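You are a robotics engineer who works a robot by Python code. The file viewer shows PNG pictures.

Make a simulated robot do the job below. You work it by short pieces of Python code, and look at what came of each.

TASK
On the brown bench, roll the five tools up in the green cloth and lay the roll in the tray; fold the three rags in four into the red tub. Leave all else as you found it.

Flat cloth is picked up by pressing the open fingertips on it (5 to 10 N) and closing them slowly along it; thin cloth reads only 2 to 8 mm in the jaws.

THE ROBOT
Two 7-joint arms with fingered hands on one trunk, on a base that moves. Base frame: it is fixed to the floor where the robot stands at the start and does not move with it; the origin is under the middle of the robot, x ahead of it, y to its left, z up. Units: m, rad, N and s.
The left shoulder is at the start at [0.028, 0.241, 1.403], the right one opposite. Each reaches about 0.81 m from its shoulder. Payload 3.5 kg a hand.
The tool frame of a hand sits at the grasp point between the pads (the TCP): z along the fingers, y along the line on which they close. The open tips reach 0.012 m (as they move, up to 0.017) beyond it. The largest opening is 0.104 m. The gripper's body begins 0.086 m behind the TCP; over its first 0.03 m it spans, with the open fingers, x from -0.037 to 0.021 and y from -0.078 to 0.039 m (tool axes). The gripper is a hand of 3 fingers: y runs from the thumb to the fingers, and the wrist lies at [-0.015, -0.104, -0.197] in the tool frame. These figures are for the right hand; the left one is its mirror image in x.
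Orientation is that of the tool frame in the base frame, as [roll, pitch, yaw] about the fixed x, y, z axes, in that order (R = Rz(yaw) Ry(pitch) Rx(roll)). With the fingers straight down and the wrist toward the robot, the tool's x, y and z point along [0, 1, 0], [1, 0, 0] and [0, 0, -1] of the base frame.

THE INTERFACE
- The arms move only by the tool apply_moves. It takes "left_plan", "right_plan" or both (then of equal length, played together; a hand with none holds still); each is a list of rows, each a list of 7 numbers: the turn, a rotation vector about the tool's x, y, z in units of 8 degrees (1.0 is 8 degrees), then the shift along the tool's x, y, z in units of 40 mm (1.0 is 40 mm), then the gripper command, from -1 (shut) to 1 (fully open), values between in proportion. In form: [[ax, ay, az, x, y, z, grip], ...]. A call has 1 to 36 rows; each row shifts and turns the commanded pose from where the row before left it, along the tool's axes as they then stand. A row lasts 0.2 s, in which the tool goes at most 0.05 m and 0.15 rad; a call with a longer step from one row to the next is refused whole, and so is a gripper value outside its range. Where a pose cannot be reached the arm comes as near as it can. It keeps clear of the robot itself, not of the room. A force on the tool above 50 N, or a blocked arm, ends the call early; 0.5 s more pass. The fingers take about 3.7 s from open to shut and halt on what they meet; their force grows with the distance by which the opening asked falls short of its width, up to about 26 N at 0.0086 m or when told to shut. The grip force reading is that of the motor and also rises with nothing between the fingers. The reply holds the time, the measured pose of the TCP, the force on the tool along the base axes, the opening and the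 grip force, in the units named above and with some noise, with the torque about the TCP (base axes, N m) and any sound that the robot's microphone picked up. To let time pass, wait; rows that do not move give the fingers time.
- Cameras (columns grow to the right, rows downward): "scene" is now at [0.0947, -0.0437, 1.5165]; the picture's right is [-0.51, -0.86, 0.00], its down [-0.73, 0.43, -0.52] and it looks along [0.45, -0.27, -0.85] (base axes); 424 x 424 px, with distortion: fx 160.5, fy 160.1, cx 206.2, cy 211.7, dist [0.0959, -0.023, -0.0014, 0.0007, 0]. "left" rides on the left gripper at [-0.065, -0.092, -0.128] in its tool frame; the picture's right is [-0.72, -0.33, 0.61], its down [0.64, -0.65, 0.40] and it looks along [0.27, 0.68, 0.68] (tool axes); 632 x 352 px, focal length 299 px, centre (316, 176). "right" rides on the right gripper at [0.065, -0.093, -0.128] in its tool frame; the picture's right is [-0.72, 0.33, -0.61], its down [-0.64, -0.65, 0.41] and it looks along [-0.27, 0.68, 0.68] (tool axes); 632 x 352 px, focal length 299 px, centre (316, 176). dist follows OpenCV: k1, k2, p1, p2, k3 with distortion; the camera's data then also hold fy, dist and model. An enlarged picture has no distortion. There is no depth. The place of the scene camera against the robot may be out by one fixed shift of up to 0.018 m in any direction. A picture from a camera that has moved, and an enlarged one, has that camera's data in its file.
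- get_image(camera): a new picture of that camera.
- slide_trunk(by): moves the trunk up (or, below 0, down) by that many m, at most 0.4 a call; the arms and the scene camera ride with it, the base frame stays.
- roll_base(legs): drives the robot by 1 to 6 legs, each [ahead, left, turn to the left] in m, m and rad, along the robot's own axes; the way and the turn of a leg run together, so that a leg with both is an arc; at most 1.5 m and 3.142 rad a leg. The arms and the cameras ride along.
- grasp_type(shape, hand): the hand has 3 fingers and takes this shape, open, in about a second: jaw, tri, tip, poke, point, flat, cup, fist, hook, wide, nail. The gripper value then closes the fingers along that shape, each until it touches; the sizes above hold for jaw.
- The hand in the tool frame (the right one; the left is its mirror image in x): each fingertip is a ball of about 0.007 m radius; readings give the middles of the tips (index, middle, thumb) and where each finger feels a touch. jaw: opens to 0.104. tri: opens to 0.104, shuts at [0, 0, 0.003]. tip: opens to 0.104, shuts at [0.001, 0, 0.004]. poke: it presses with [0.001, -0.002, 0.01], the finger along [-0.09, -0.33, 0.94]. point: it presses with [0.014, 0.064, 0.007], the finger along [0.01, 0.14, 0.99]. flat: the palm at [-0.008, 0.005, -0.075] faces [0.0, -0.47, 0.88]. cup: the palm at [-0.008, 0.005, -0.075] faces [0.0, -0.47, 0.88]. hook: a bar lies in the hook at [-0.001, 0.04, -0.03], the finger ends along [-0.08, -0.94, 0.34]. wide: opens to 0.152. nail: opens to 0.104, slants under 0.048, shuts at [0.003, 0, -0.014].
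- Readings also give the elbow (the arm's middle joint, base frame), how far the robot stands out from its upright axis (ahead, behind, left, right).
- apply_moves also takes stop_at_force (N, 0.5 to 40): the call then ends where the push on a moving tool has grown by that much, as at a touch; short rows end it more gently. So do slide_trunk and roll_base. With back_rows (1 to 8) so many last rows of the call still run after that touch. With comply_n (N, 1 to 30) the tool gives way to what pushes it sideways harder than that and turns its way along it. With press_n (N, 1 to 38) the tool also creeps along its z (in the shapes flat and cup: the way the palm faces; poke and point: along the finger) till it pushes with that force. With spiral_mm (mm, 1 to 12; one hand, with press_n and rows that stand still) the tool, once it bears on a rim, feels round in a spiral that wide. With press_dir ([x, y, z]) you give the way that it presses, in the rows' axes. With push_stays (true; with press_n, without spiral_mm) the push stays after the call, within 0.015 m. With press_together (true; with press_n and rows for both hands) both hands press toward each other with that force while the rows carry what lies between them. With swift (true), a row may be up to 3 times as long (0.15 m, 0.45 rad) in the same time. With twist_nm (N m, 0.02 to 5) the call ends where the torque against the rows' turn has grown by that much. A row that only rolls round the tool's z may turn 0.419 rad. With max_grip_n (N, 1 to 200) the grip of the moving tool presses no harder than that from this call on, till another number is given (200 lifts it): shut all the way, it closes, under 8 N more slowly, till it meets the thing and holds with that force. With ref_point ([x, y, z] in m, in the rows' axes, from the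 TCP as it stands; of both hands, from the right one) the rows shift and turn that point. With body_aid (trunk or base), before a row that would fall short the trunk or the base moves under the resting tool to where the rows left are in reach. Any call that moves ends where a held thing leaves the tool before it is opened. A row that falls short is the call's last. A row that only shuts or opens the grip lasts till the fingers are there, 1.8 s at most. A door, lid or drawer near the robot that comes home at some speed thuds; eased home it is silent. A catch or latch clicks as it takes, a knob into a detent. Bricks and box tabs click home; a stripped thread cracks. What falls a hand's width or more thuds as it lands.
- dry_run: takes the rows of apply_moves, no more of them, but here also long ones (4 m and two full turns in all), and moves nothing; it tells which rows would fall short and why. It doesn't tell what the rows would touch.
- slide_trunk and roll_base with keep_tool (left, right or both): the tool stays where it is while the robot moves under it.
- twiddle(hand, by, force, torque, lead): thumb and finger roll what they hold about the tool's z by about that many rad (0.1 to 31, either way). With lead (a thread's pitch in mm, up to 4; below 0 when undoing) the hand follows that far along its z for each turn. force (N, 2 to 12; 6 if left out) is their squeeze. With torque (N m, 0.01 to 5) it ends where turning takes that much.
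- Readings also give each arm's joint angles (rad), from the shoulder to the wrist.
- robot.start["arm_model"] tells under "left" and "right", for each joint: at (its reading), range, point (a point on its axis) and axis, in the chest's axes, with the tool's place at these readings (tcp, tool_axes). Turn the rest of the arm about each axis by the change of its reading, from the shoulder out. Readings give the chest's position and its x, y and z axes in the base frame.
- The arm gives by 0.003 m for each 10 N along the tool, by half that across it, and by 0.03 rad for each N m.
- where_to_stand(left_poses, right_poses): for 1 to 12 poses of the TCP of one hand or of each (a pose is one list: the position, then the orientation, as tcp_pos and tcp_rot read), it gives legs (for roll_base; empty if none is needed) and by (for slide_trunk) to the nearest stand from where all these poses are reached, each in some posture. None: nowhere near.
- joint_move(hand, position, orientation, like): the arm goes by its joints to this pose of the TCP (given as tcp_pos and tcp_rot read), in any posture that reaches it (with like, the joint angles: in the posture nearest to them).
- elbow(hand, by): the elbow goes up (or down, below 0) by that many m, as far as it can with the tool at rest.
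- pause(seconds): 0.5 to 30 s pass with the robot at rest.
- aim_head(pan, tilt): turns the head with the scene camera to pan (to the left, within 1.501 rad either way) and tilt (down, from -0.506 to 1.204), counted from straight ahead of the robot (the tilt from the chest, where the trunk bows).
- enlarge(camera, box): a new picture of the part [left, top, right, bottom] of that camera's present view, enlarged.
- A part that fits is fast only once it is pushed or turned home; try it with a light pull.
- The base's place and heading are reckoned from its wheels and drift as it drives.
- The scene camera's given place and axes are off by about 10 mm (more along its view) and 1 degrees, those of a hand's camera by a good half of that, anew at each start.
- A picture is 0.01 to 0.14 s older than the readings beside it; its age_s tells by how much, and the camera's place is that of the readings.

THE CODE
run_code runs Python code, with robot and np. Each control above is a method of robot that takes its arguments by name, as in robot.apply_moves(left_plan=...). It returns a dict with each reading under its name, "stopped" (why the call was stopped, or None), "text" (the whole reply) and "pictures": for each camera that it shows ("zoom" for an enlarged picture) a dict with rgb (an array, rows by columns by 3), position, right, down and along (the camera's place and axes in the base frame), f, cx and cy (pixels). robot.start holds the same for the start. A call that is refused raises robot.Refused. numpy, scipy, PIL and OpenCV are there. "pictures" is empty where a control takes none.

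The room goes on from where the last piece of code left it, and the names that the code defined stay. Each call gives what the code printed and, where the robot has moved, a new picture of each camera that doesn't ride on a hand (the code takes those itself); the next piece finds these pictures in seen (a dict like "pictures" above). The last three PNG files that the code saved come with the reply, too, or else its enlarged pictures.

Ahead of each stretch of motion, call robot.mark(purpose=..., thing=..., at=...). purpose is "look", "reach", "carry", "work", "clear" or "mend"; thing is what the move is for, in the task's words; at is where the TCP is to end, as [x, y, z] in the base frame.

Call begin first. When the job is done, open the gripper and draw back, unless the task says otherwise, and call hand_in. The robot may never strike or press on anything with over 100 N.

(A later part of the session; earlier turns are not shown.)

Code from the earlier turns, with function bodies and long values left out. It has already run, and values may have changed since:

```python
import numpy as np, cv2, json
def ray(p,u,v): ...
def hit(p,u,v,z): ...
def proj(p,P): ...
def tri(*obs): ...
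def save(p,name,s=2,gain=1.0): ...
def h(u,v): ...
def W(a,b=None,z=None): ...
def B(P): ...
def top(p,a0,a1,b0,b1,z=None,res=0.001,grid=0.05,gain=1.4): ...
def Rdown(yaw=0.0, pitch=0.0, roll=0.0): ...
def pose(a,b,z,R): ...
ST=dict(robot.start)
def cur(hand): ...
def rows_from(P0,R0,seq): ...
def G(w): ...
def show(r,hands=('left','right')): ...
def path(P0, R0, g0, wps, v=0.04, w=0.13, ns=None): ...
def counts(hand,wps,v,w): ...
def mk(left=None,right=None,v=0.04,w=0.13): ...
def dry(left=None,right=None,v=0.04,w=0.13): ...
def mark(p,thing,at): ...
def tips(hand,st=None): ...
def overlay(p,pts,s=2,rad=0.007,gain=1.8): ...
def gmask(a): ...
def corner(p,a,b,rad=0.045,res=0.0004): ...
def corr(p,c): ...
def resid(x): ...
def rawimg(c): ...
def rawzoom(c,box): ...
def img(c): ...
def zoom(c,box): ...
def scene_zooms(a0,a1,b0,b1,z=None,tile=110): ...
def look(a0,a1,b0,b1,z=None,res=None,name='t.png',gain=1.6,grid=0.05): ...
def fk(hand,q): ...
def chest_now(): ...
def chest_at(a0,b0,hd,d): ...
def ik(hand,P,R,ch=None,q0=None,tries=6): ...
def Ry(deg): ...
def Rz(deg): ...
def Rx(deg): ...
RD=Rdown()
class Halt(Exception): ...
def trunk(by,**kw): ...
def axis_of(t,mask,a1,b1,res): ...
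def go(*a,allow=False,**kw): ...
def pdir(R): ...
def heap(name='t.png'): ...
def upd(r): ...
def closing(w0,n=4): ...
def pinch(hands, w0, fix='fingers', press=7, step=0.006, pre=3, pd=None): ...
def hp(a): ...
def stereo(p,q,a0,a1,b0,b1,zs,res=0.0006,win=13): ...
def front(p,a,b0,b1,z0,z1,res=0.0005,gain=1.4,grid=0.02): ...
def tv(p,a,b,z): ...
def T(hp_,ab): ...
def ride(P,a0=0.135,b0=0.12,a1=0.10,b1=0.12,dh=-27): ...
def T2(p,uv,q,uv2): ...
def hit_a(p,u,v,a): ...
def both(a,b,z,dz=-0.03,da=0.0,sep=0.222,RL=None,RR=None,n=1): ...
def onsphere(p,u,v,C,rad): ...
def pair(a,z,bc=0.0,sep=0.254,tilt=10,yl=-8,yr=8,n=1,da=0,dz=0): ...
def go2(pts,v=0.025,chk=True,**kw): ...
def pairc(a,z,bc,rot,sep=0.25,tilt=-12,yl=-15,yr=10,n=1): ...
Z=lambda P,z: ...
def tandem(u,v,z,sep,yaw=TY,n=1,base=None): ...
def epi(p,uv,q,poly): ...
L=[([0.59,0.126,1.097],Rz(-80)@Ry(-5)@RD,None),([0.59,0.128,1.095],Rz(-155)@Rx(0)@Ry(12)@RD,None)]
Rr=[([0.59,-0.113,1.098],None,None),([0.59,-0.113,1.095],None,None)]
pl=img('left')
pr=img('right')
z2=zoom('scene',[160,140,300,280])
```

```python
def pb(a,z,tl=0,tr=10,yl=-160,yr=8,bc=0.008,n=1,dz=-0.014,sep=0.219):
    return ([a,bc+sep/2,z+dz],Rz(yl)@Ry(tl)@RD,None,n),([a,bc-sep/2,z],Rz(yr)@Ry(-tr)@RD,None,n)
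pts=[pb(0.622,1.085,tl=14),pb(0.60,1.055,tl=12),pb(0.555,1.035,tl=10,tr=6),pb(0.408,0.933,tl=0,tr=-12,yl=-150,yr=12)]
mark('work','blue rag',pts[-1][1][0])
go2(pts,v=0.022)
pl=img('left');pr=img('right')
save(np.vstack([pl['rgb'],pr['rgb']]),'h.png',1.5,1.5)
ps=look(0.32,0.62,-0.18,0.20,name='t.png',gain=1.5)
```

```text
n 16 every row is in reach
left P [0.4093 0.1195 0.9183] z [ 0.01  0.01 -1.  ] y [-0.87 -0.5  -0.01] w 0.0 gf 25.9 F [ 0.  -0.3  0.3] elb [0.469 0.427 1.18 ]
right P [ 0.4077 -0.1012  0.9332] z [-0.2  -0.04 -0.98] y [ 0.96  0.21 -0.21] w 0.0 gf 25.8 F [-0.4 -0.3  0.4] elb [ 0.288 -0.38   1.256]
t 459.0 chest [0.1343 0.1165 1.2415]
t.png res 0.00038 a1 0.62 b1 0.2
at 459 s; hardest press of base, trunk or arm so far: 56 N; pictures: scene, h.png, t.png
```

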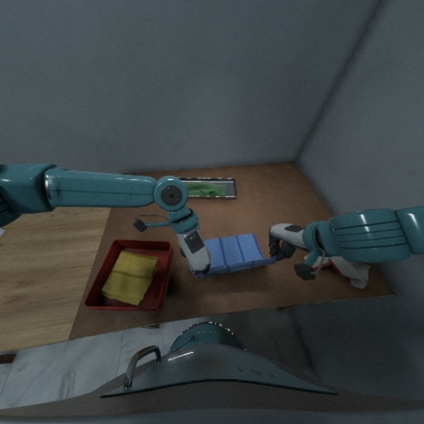

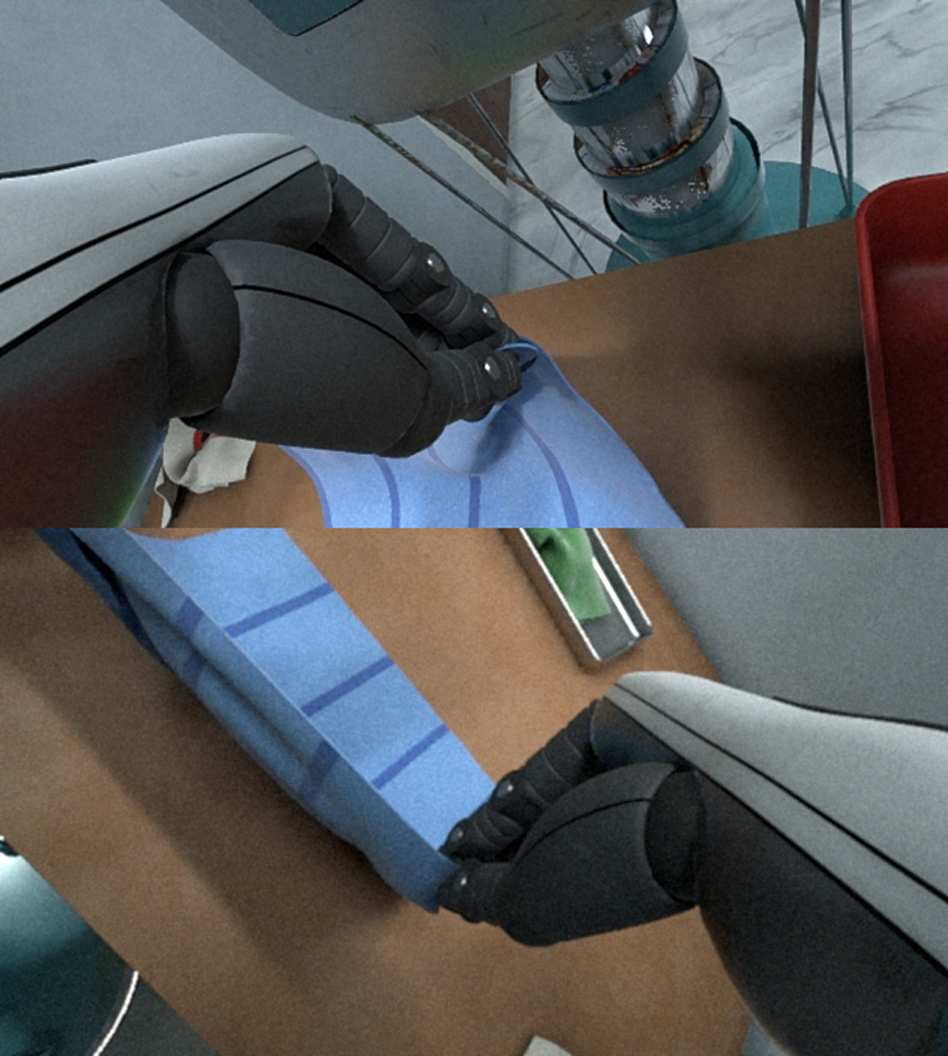

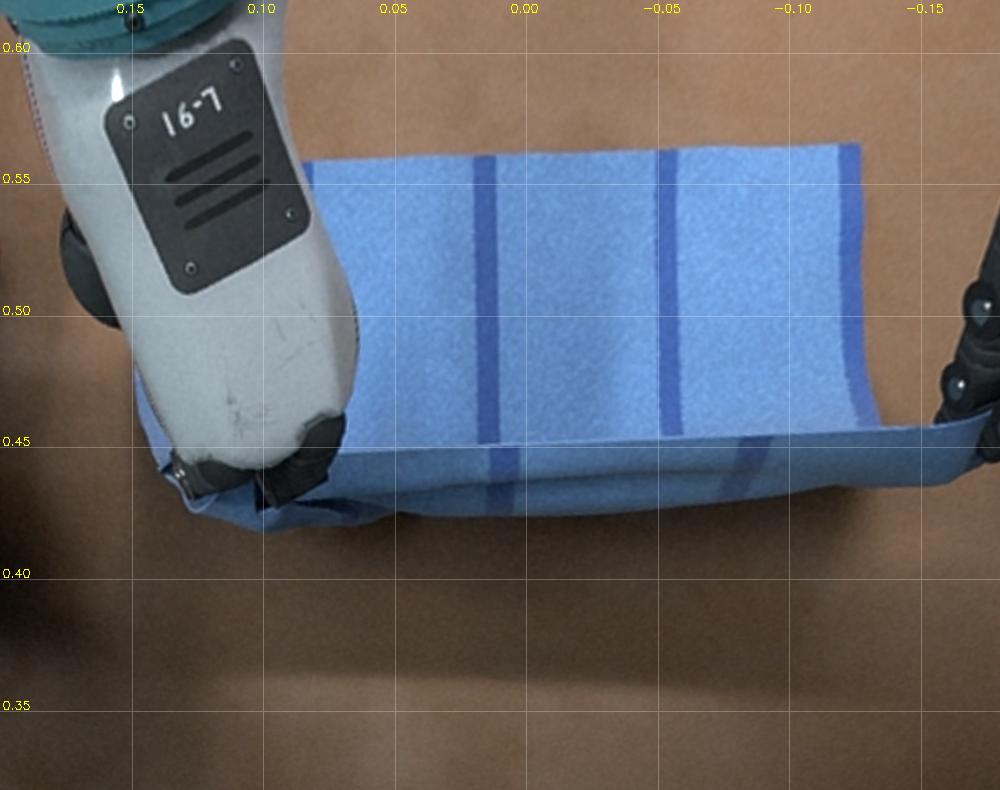

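```python
RLq=Rz(-145)@RD
L=[([0.425,0.113,0.895],Rz(-148)@RD,None),([0.475,0.108,0.85],RLq,None),([0.518,0.104,0.815],RLq,None)]
Rr=[([0.43,-0.107,0.908],Rz(10)@Ry(14)@RD,None),([0.492,-0.114,0.855],Rz(8)@Ry(22)@RD,None),([0.546,-0.117,0.808],Rz(5)@Ry(30)@RD,None)]
print([np.linalg.norm(np.array(a[0])-b[0]) for a,b in zip(L,Rr)])
mark('work','blue rag',Rr[-1][0])
if dry(L,Rr,v=0.018): go(L,Rr,v=0.018,allow=True)
pl=img('left');pr=img('right')
save(np.vstack([pl['rgb'],pr['rgb']]),'h.png',1.5,1.5)
ps=look(0.36,0.62,-0.18,0.20,name='t.png',gain=1.5)
```

```text
[np.float64(0.2204404681541028), np.float64(0.22270608433538586), np.float64(0.22287664749811723)]
n 11 every row is in reach
left P [0.5178 0.1039 0.8142] z [ 0. -0. -1.] y [-0.82 -0.57  0.  ] w 0.0 gf 26.2 F [-0.1 -0.4  0.2] elb [0.46  0.361 1.12 ]
right P [ 0.5465 -0.1166  0.8086] z [-0.5  -0.04 -0.87] y [ 0.86  0.08 -0.5 ] w 0.0 gf 26.2 F [-0.1  0.1 -0.9] elb [ 0.38  -0.282  1.189]
t 462.0 chest [0.1344 0.1164 1.2414]
t.png res 0.00038 a1 0.62 b1 0.2
at 462 s; hardest press of base, trunk or arm so far: 56 N; pictures: scene, h.png, t.png
```

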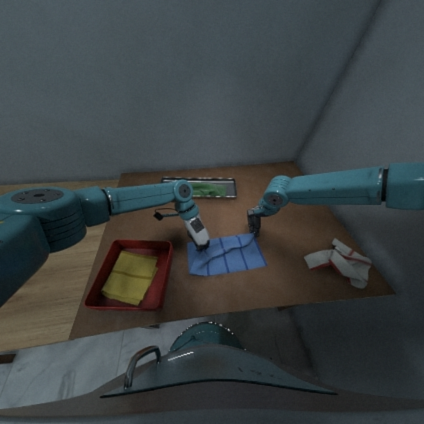

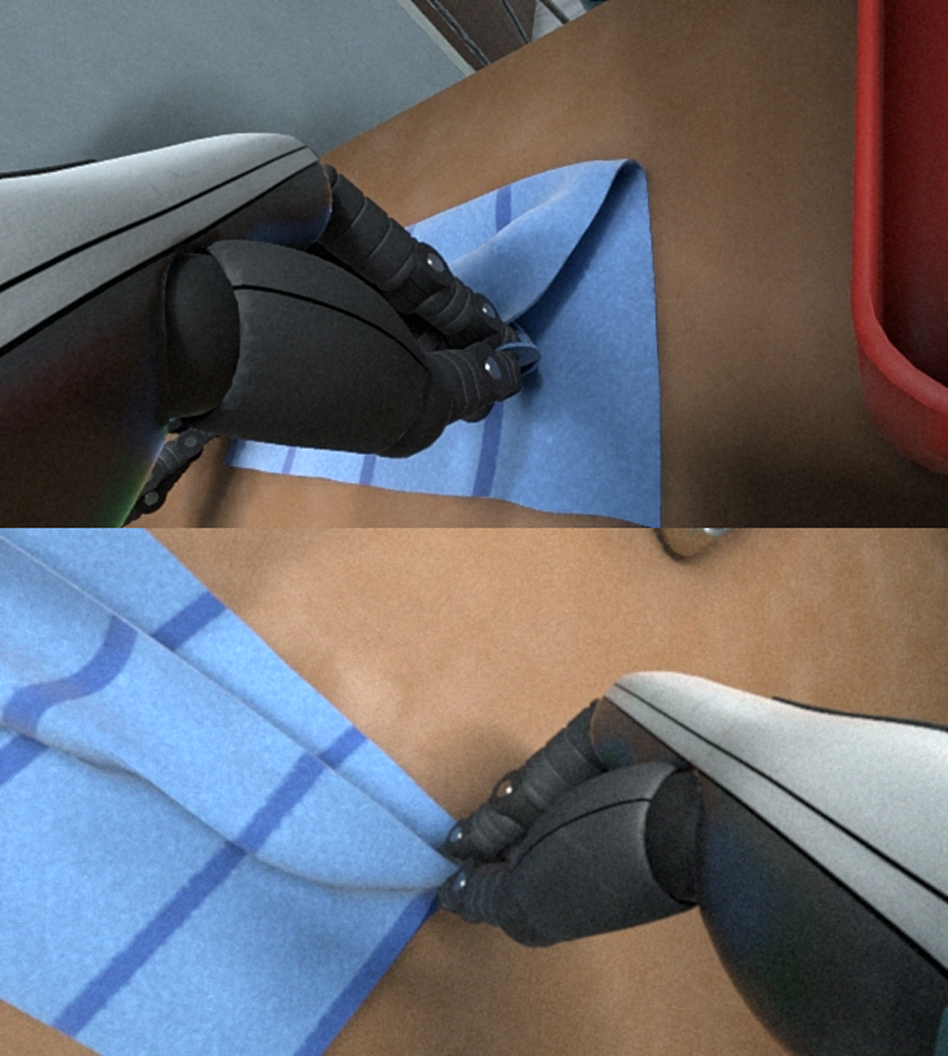

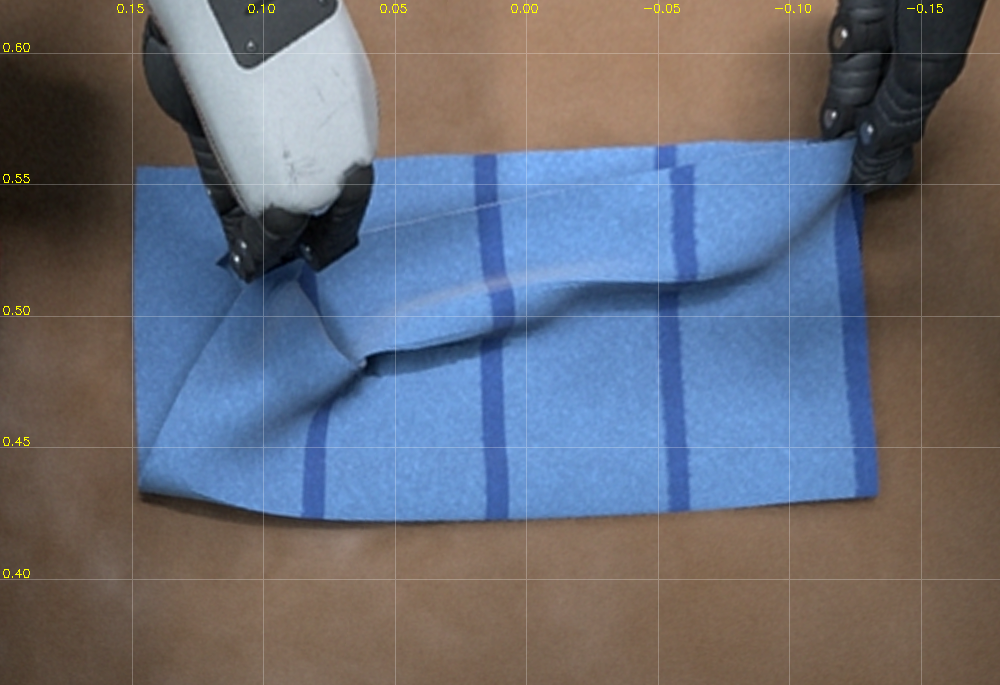

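```python
PL,RL=cur('left')
mark('clear','blue rag',PL+[0.01,0.02,0.06])
go([(None,None,G(0.02),3),(PL+[0.006,0.006,0.025],None,None,2),(PL+[0.012,0.025,0.06],Rz(-120)@RD,None,3)],None,allow=True)
pl=img('left');pr=img('right')
save(np.vstack([pl['rgb'],pr['rgb']]),'h.png',1.5,1.5)
ps=look(0.36,0.62,-0.18,0.20,name='t.png',gain=1.5)
```

```text
left P [0.53   0.1284 0.8751] z [-0.  0. -1.] y [-0.49 -0.87  0.  ] w 0.0213 gf 0.1 F [ 0.2 -0.2  0.4] elb [0.46  0.441 1.158]
t 465.2 chest [0.1342 0.1162 1.2418]
t.png res 0.00038 a1 0.62 b1 0.2
at 465 s; hardest press of base, trunk or arm so far: 56 N; pictures: scene, h.png, t.png
```

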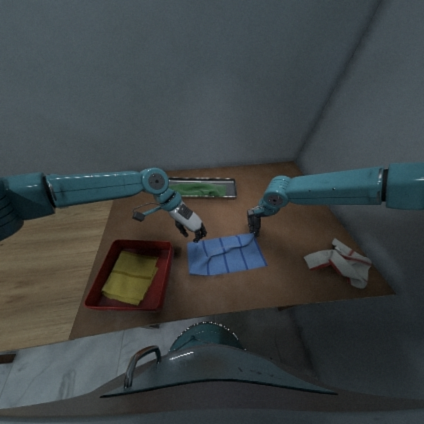

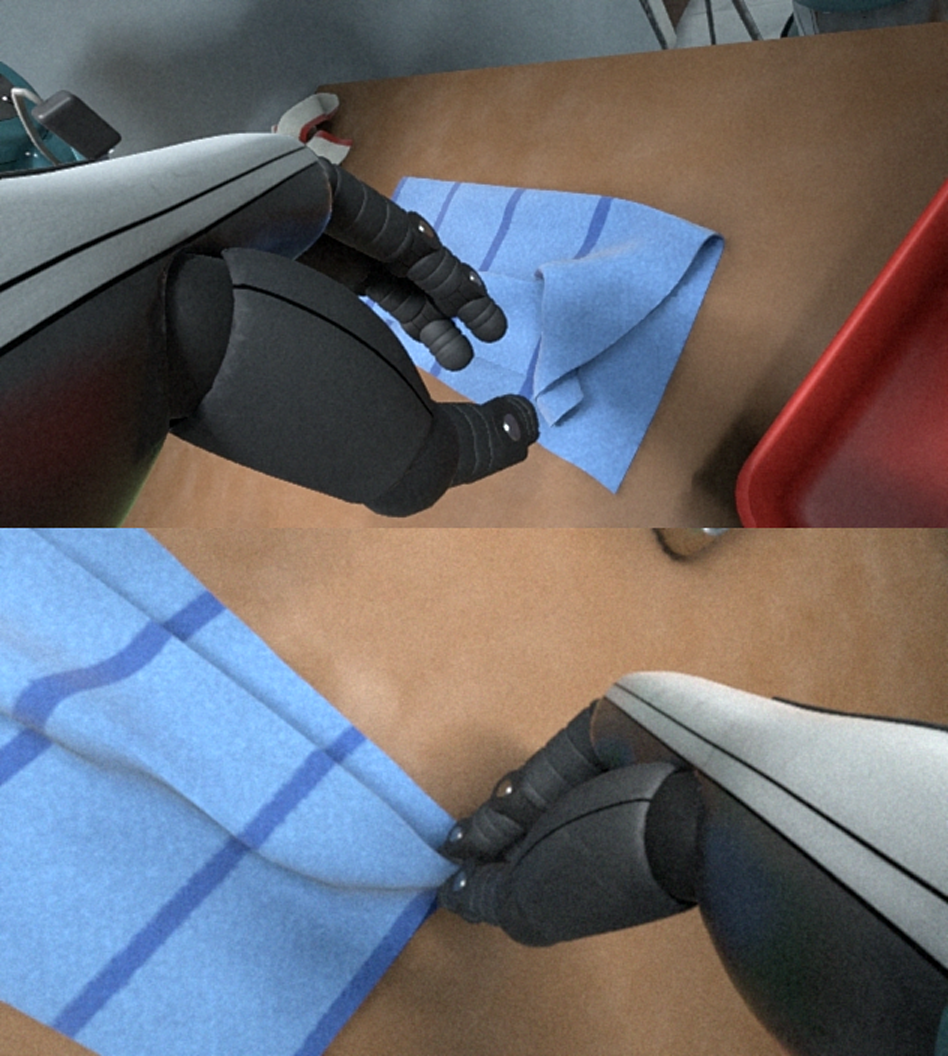

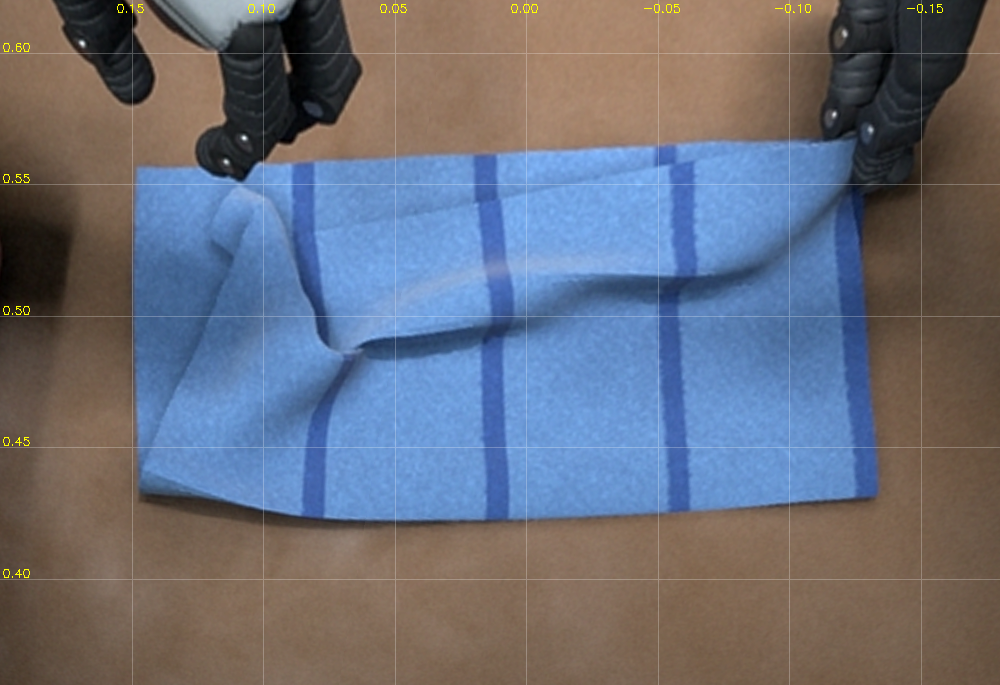

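```python
zl=zoom('left',[325,215,425,305]); z2=zoom('scene',[190,232,216,258])
save(zl,'h.png',2,1.4); save(z2,'z.png',2,1.7)
```

```text
at 465 s; hardest press of base, trunk or arm so far: 56 N; pictures: h.png, z.png
```

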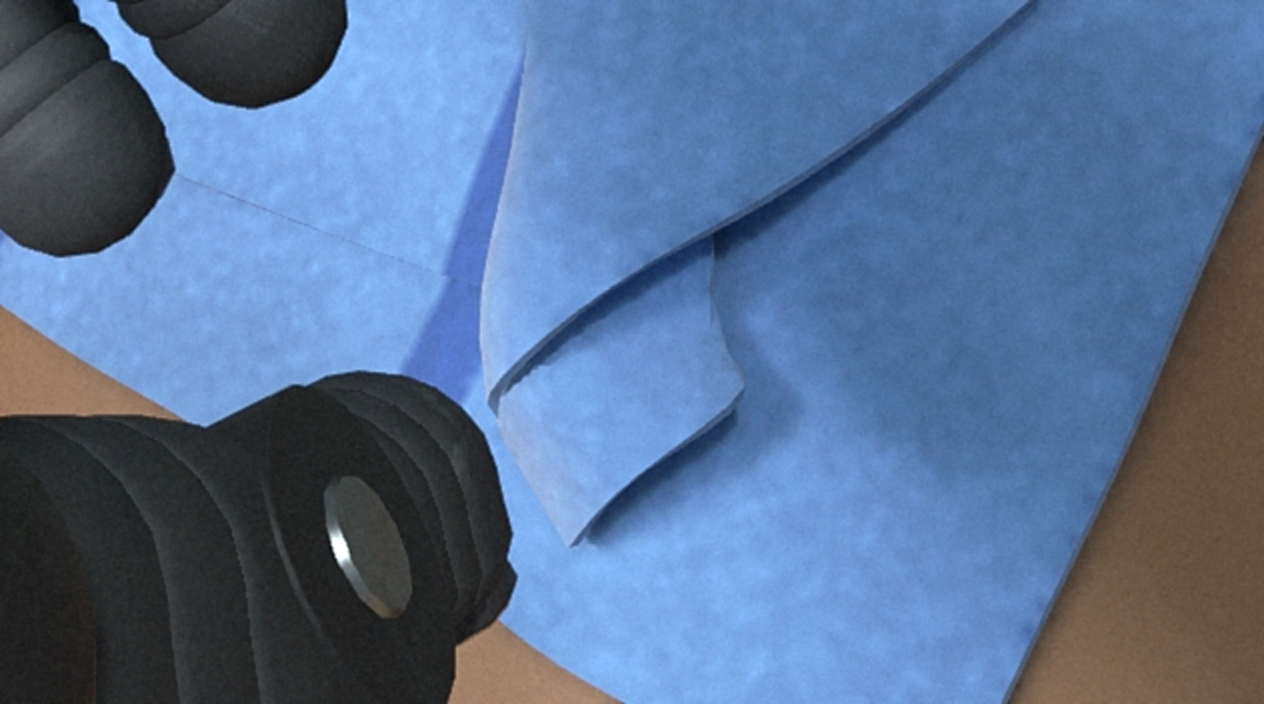

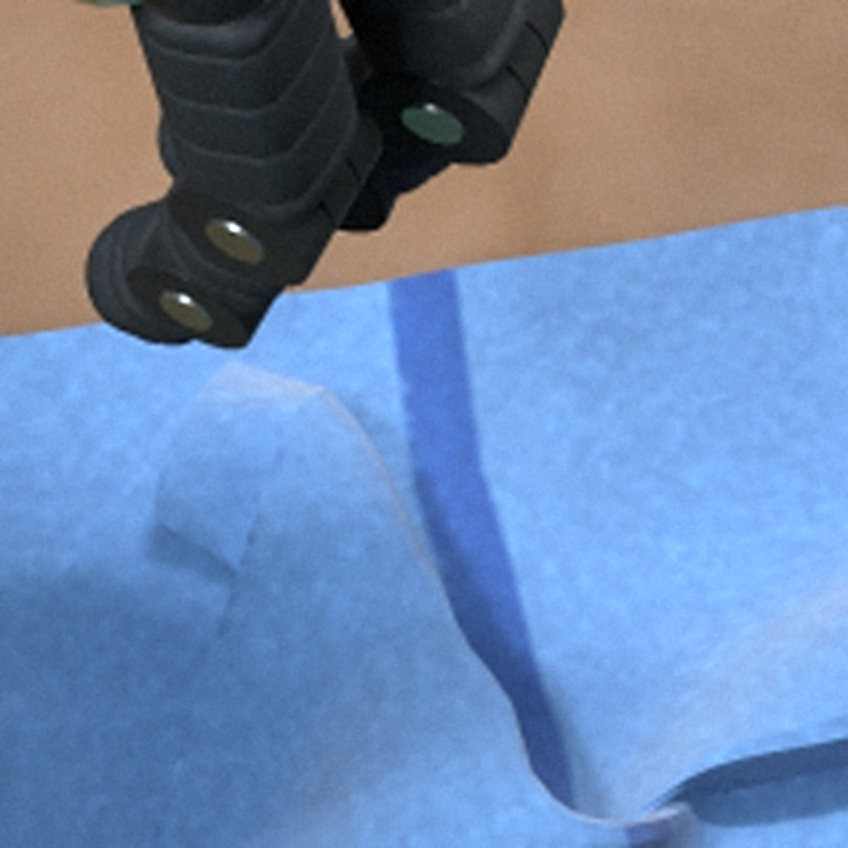

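```python
RLs=Rz(-112)@RD
mark('mend','blue rag',[0.54,0.155,0.80])
L=[([0.505,0.048,0.825],RLs,G(0.016)),([0.510,0.056,0.7985],RLs,None,3),([0.535,0.145,0.7975],RLs,None,7),([0.54,0.155,0.835],RLs,None,2)]
if dry(L,None,v=0.03): go(L,None,v=0.03,allow=True)
pl=img('left'); save(pl,'h.png',2,1.3)
ps=look(0.36,0.62,-0.18,0.20,name='t.png',gain=1.5)
```

```text
n 16 every row is in reach
left P [0.5398 0.1549 0.8345] z [ 0. -0. -1.] y [-0.38 -0.92  0.  ] w 0.0148 gf 0.0 F [-0.2 -0.1 -0.2] elb [0.449 0.459 1.142]
t 469.0 chest [0.1344 0.1164 1.2403]
t.png res 0.00038 a1 0.62 b1 0.2
at 469 s; hardest press of base, trunk or arm so far: 56 N; pictures: scene, h.png, t.png
```

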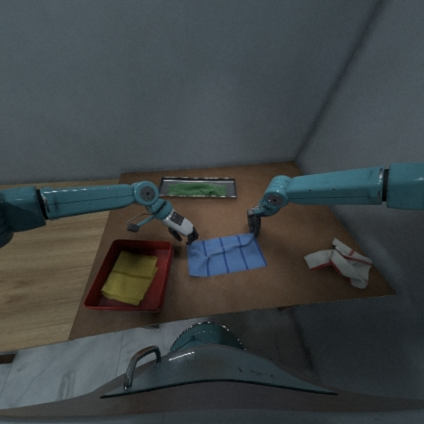

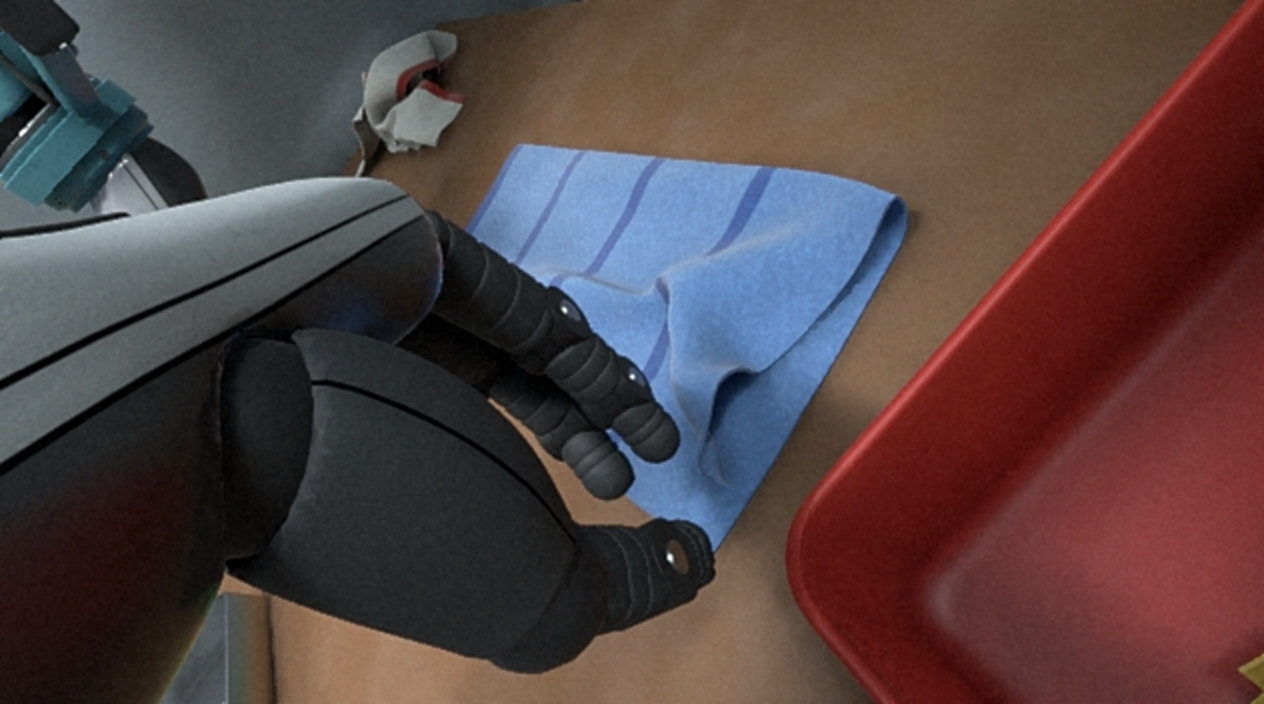

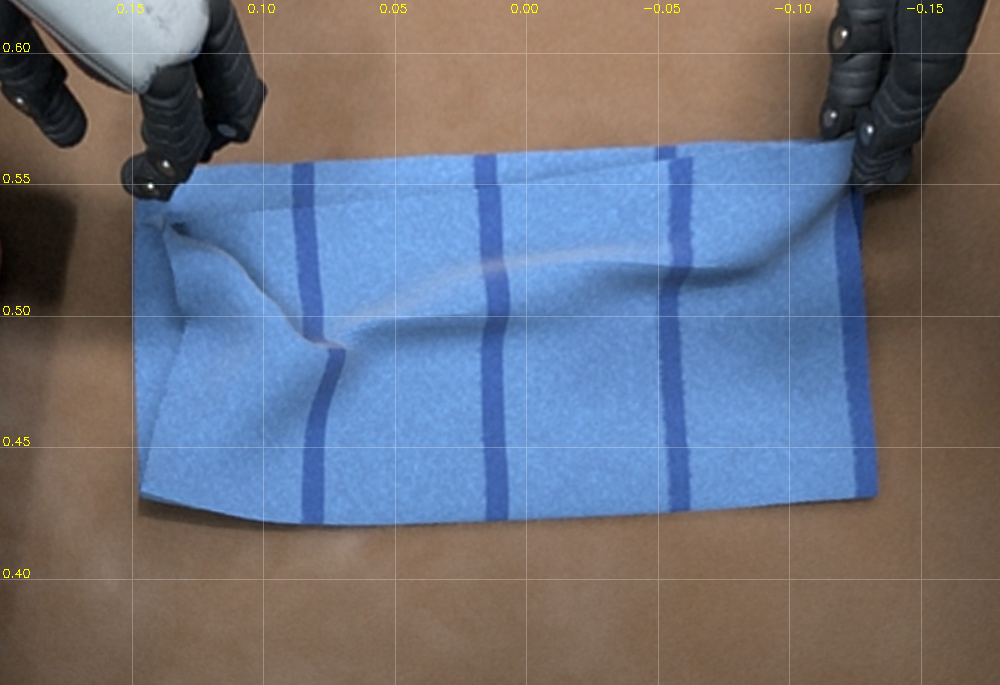

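```python
PR,RRc=cur('right')
mark('clear','blue rag',PR+[0.02,0,0.04])
go(None,[(None,None,G(0.018),3)],allow=True)
C=np.array([0.486,0.010,0.0]);u=Rz(2)@np.array([1.0,0,0])
PLg=C+u*0.045;PRg=C-u*0.044
RL=Rz(-88)@RD;RR=Rz(92)@RD
L=[([0.54,0.14,0.84],None,None,2),([0.538,0.11,0.845],Rz(-104)@RD,G(0.055),2),(Z(PLg+[0.004,0.02,0],0.84),RL,None),(Z(PLg,0.797),RL,None,3)]
Rr=[(PR+[0.012,-0.004,0.012],None,None,2),(PR+[0.014,0,0.045],Rz(18)@Ry(20)@RD,G(0.055),2),(Z(PRg+[0,-0.02,0],0.84),RR,None),(Z(PRg,0.797),RR,None,3)]
mark('reach','blue rag',Z(PRg,0.795))
if dry(L,Rr): go(L,Rr)
pl=img('left');pr=img('right')
save(np.vstack([pl['rgb'],pr['rgb']]),'h.png',1.5,1.3)
ps=look(0.36,0.62,-0.18,0.20,name='t.png',gain=1.5)
```

```text
right P [ 0.5464 -0.1168  0.8082] z [-0.49 -0.05 -0.87] y [ 0.86  0.08 -0.5 ] w 0.0175 gf 0.0 F [ 0.  -0.1 -0.6] elb [ 0.38  -0.283  1.189]
t 470.3 chest [0.1344 0.1164 1.2403]
n 19 every row is in reach
left P [0.5311 0.0112 0.797 ] z [ 0. -0. -1.] y [ 0.04 -1.    0.  ] w 0.0517 gf 0.0 F [0.1 0.2 0.4] elb [0.465 0.348 1.132]
right P [0.4423 0.0083 0.7971] z [-0. -0. -1.] y [-0.03  1.   -0.  ] w 0.0524 gf 0.0 F [-0.5  0.1  0.8] elb [ 0.36  -0.299  1.157]
t 474.7 chest [0.1341 0.1162 1.2412]
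t.png res 0.00038 a1 0.62 b1 0.2
at 475 s; hardest press of base, trunk or arm so far: 56 N; pictures: scene, h.png, t.png
```

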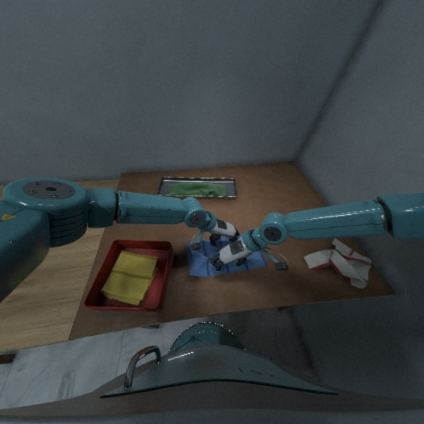

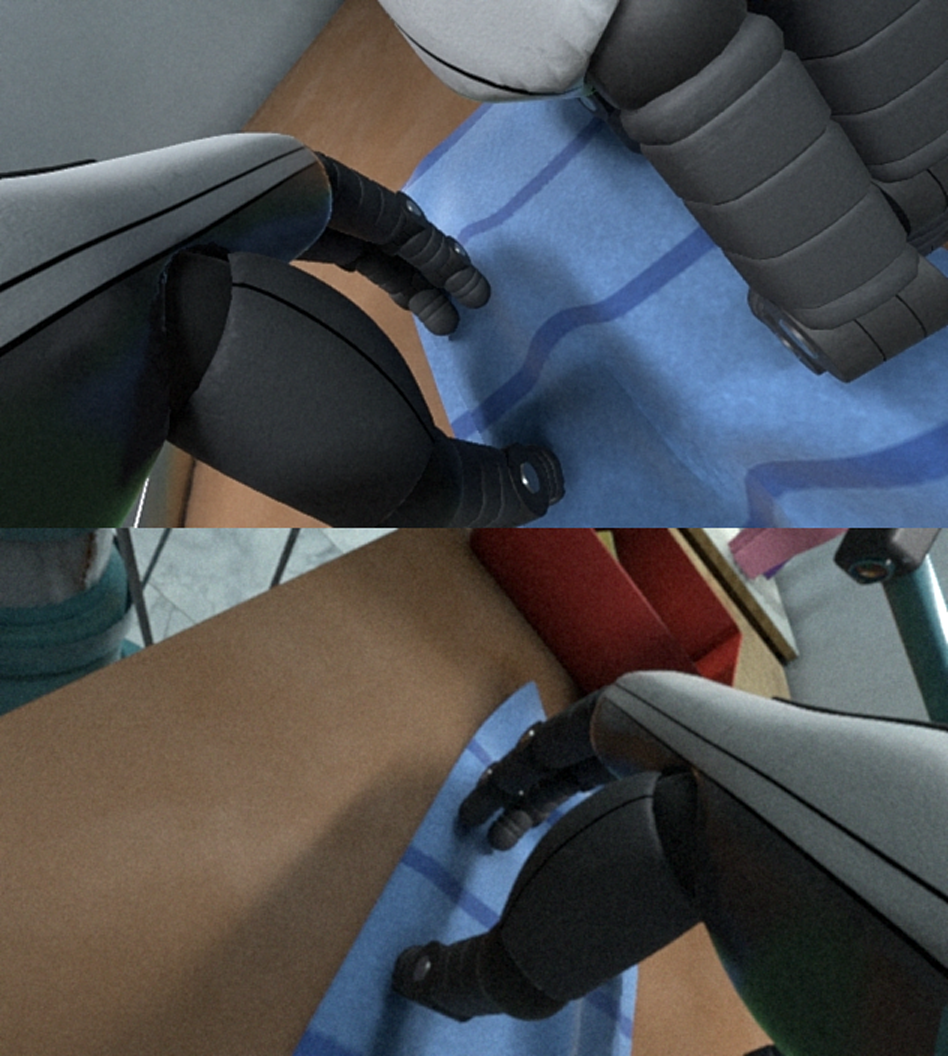

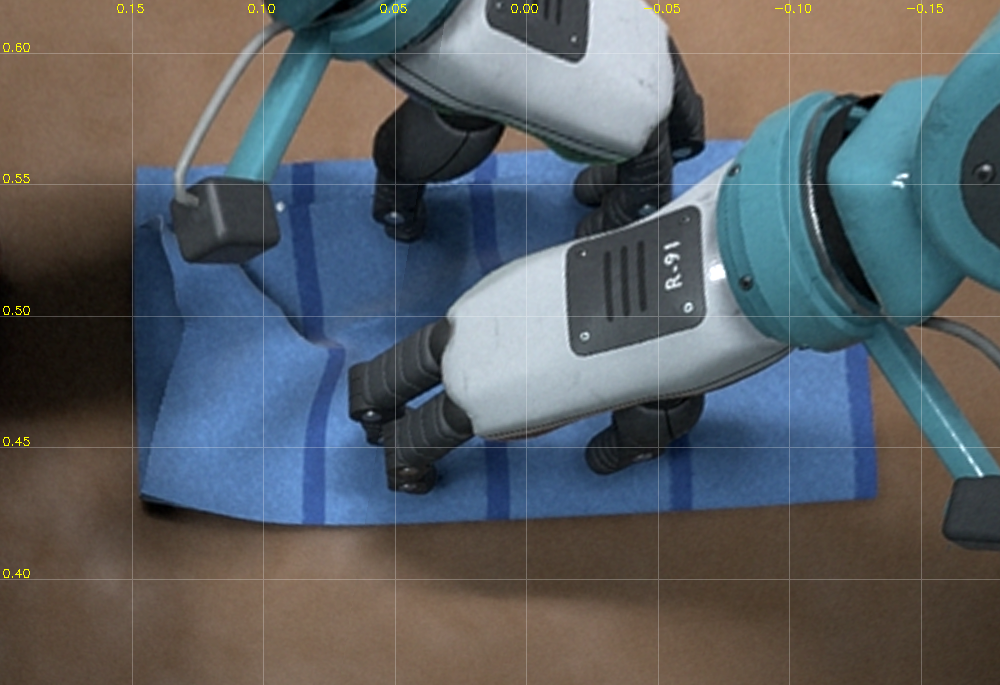

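```python
r=pinch(['left','right'],0.054,fix='mid',press=8)
ps=look(0.36,0.62,-0.18,0.20,name='t.png',gain=1.5)
PL,RL=cur('left');PR,RR=cur('right')
if ST['left_gripper_width']>0.002 and ST['right_gripper_width']>0.002:
    mark('work','blue rag',Z(PR,0.93))
    L=[(Z(PL,0.81),None,None,2),(Z(PL+[0.003,0,0],0.932),None,None)];Rr=[(Z(PR,0.81),None,None,2),(Z(PR,0.932),None,None)]
    if dry(L,Rr,v=0.02): go(L,Rr,v=0.02,allow=True)
pl=img('left');pr=img('right'); z2=zoom('scene',[180,210,290,310])
save(np.vstack([pl['rgb'],pr['rgb']]),'h.png',1.5,1.5); save(z2,'z.png',2,1.6)
```

```text
left P [0.5316 0.0104 0.7935] z [ 0.   -0.01 -1.  ] y [ 0.04 -1.    0.01] w 0.0061 gf 25.5 F [-1.2  1.   9.1] elb [0.463 0.347 1.127]
right P [0.4418 0.0104 0.7924] z [-0.01  0.   -1.  ] y [-0.03  1.    0.  ] w 0.008 gf 25.6 F [-1.   0.2  8.2] elb [ 0.359 -0.297  1.151]
t 479.9 chest [0.133  0.1167 1.2416]
t.png res 0.00038 a1 0.62 b1 0.2
n 9 every row is in reach
left P [0.5337 0.0112 0.9275] z [ 0. -0. -1.] y [ 0.04 -1.    0.  ] w 0.0042 gf 25.8 F [-0.2  0.1 -0.2] elb [0.482 0.376 1.211]
right P [0.4421 0.0088 0.9285] z [-0. -0. -1.] y [-0.03  1.   -0.  ] w 0.0046 gf 25.4 F [-0.2  0.5  0.2] elb [ 0.351 -0.328  1.235]
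t 483.1 chest [0.1342 0.1163 1.2412]
at 484 s; hardest press of base, trunk or arm so far: 56 N; pictures: scene, t.png, h.png, z.png
```

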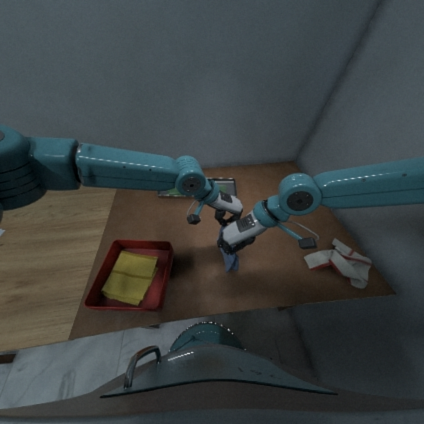

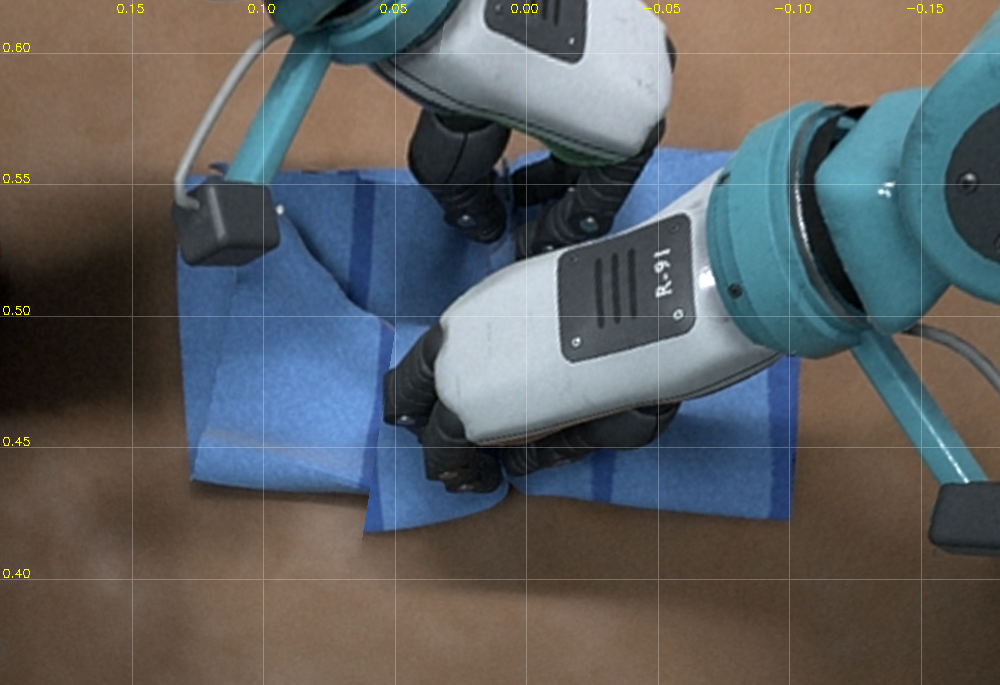

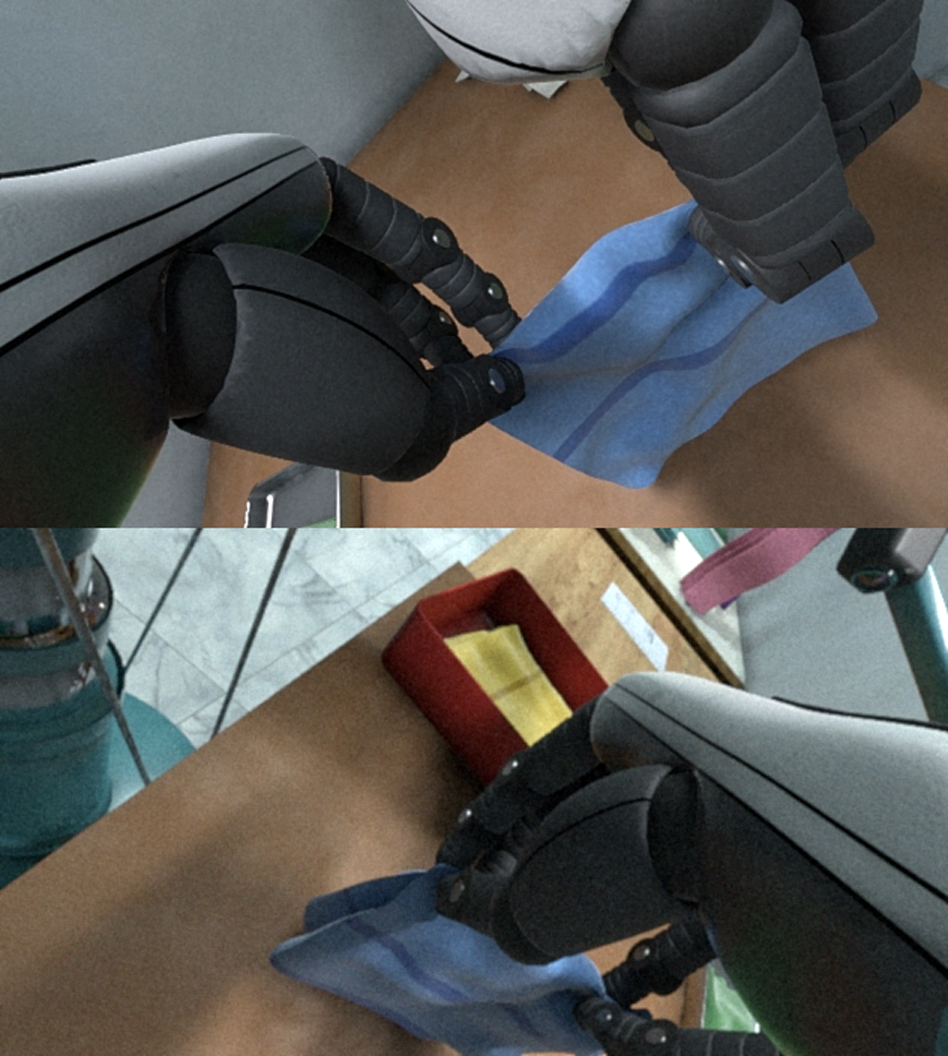

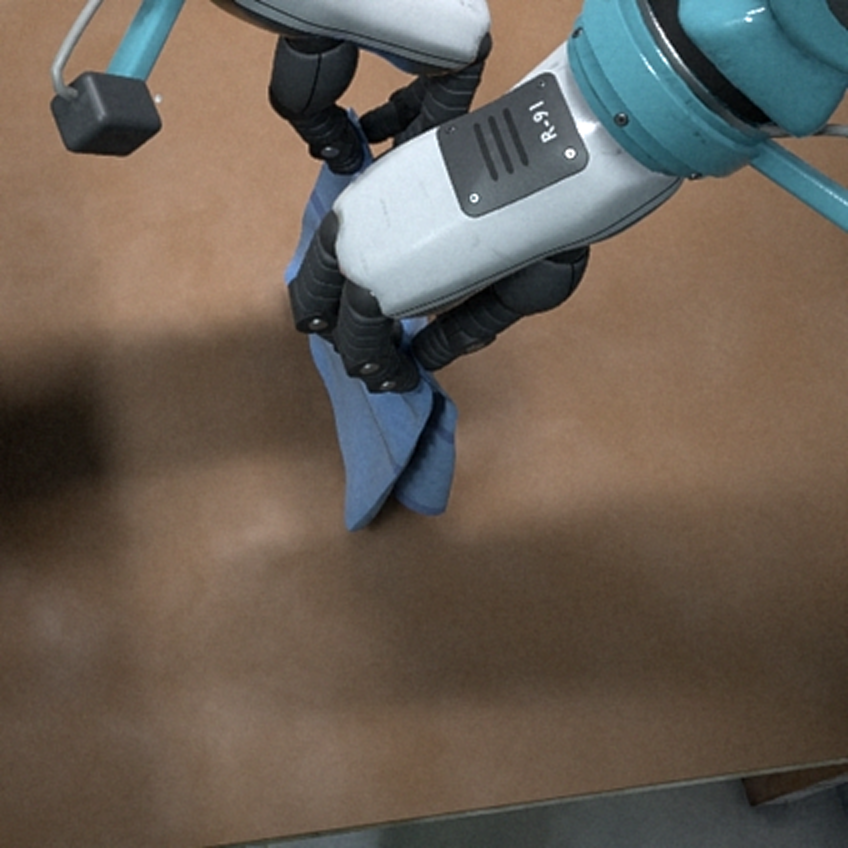

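```python
sep=float(np.linalg.norm((cur('left')[0]-cur('right')[0])[:2]));print(sep)
for uv in ((645,487),(878,318)): print(B(hit(pl,uv[0]/1.5,uv[1]/1.5,0.80)).round(3))
pts=[tandem(0,-0.135,0.932,sep),tandem(0,-0.06,0.91,sep),tandem(0,-0.005,0.878,sep),tandem(0,0.028,0.853,sep),tandem(0,0.046,0.842,sep)]
mark('carry','blue rag',pts[-1][1][0])
go2(pts,v=0.02)
pl=img('left');pr=img('right'); z2=zoom('scene',[70,210,190,320])
save(np.vstack([pl['rgb'],pr['rgb']]),'h.png',1.5,1.6); save(z2,'z.png',2,1.8)
```

```text
0.09170779683320282
[0.544 0.038 0.8  ]
[0.417 0.026 0.8  ]
n 23 every row is in reach
left P [0.5056 0.3499 0.8425] z [ 0.    0.01 -1.  ] y [-0.17 -0.99 -0.01] w 0.0042 gf 26.3 F [ 0.3 -0.4  0.1] elb [0.351 0.598 1.187]
right P [0.4151 0.365  0.8419] z [ 0. -0. -1.] y [ 0.17  0.99 -0.  ] w 0.0046 gf 25.8 F [-0.8 -0.7  0.7] elb [ 0.354 -0.011  1.073]
t 489.4 chest [0.1343 0.1161 1.2411]
at 489 s; hardest press of base, trunk or arm so far: 56 N; pictures: scene, h.png, z.png
```

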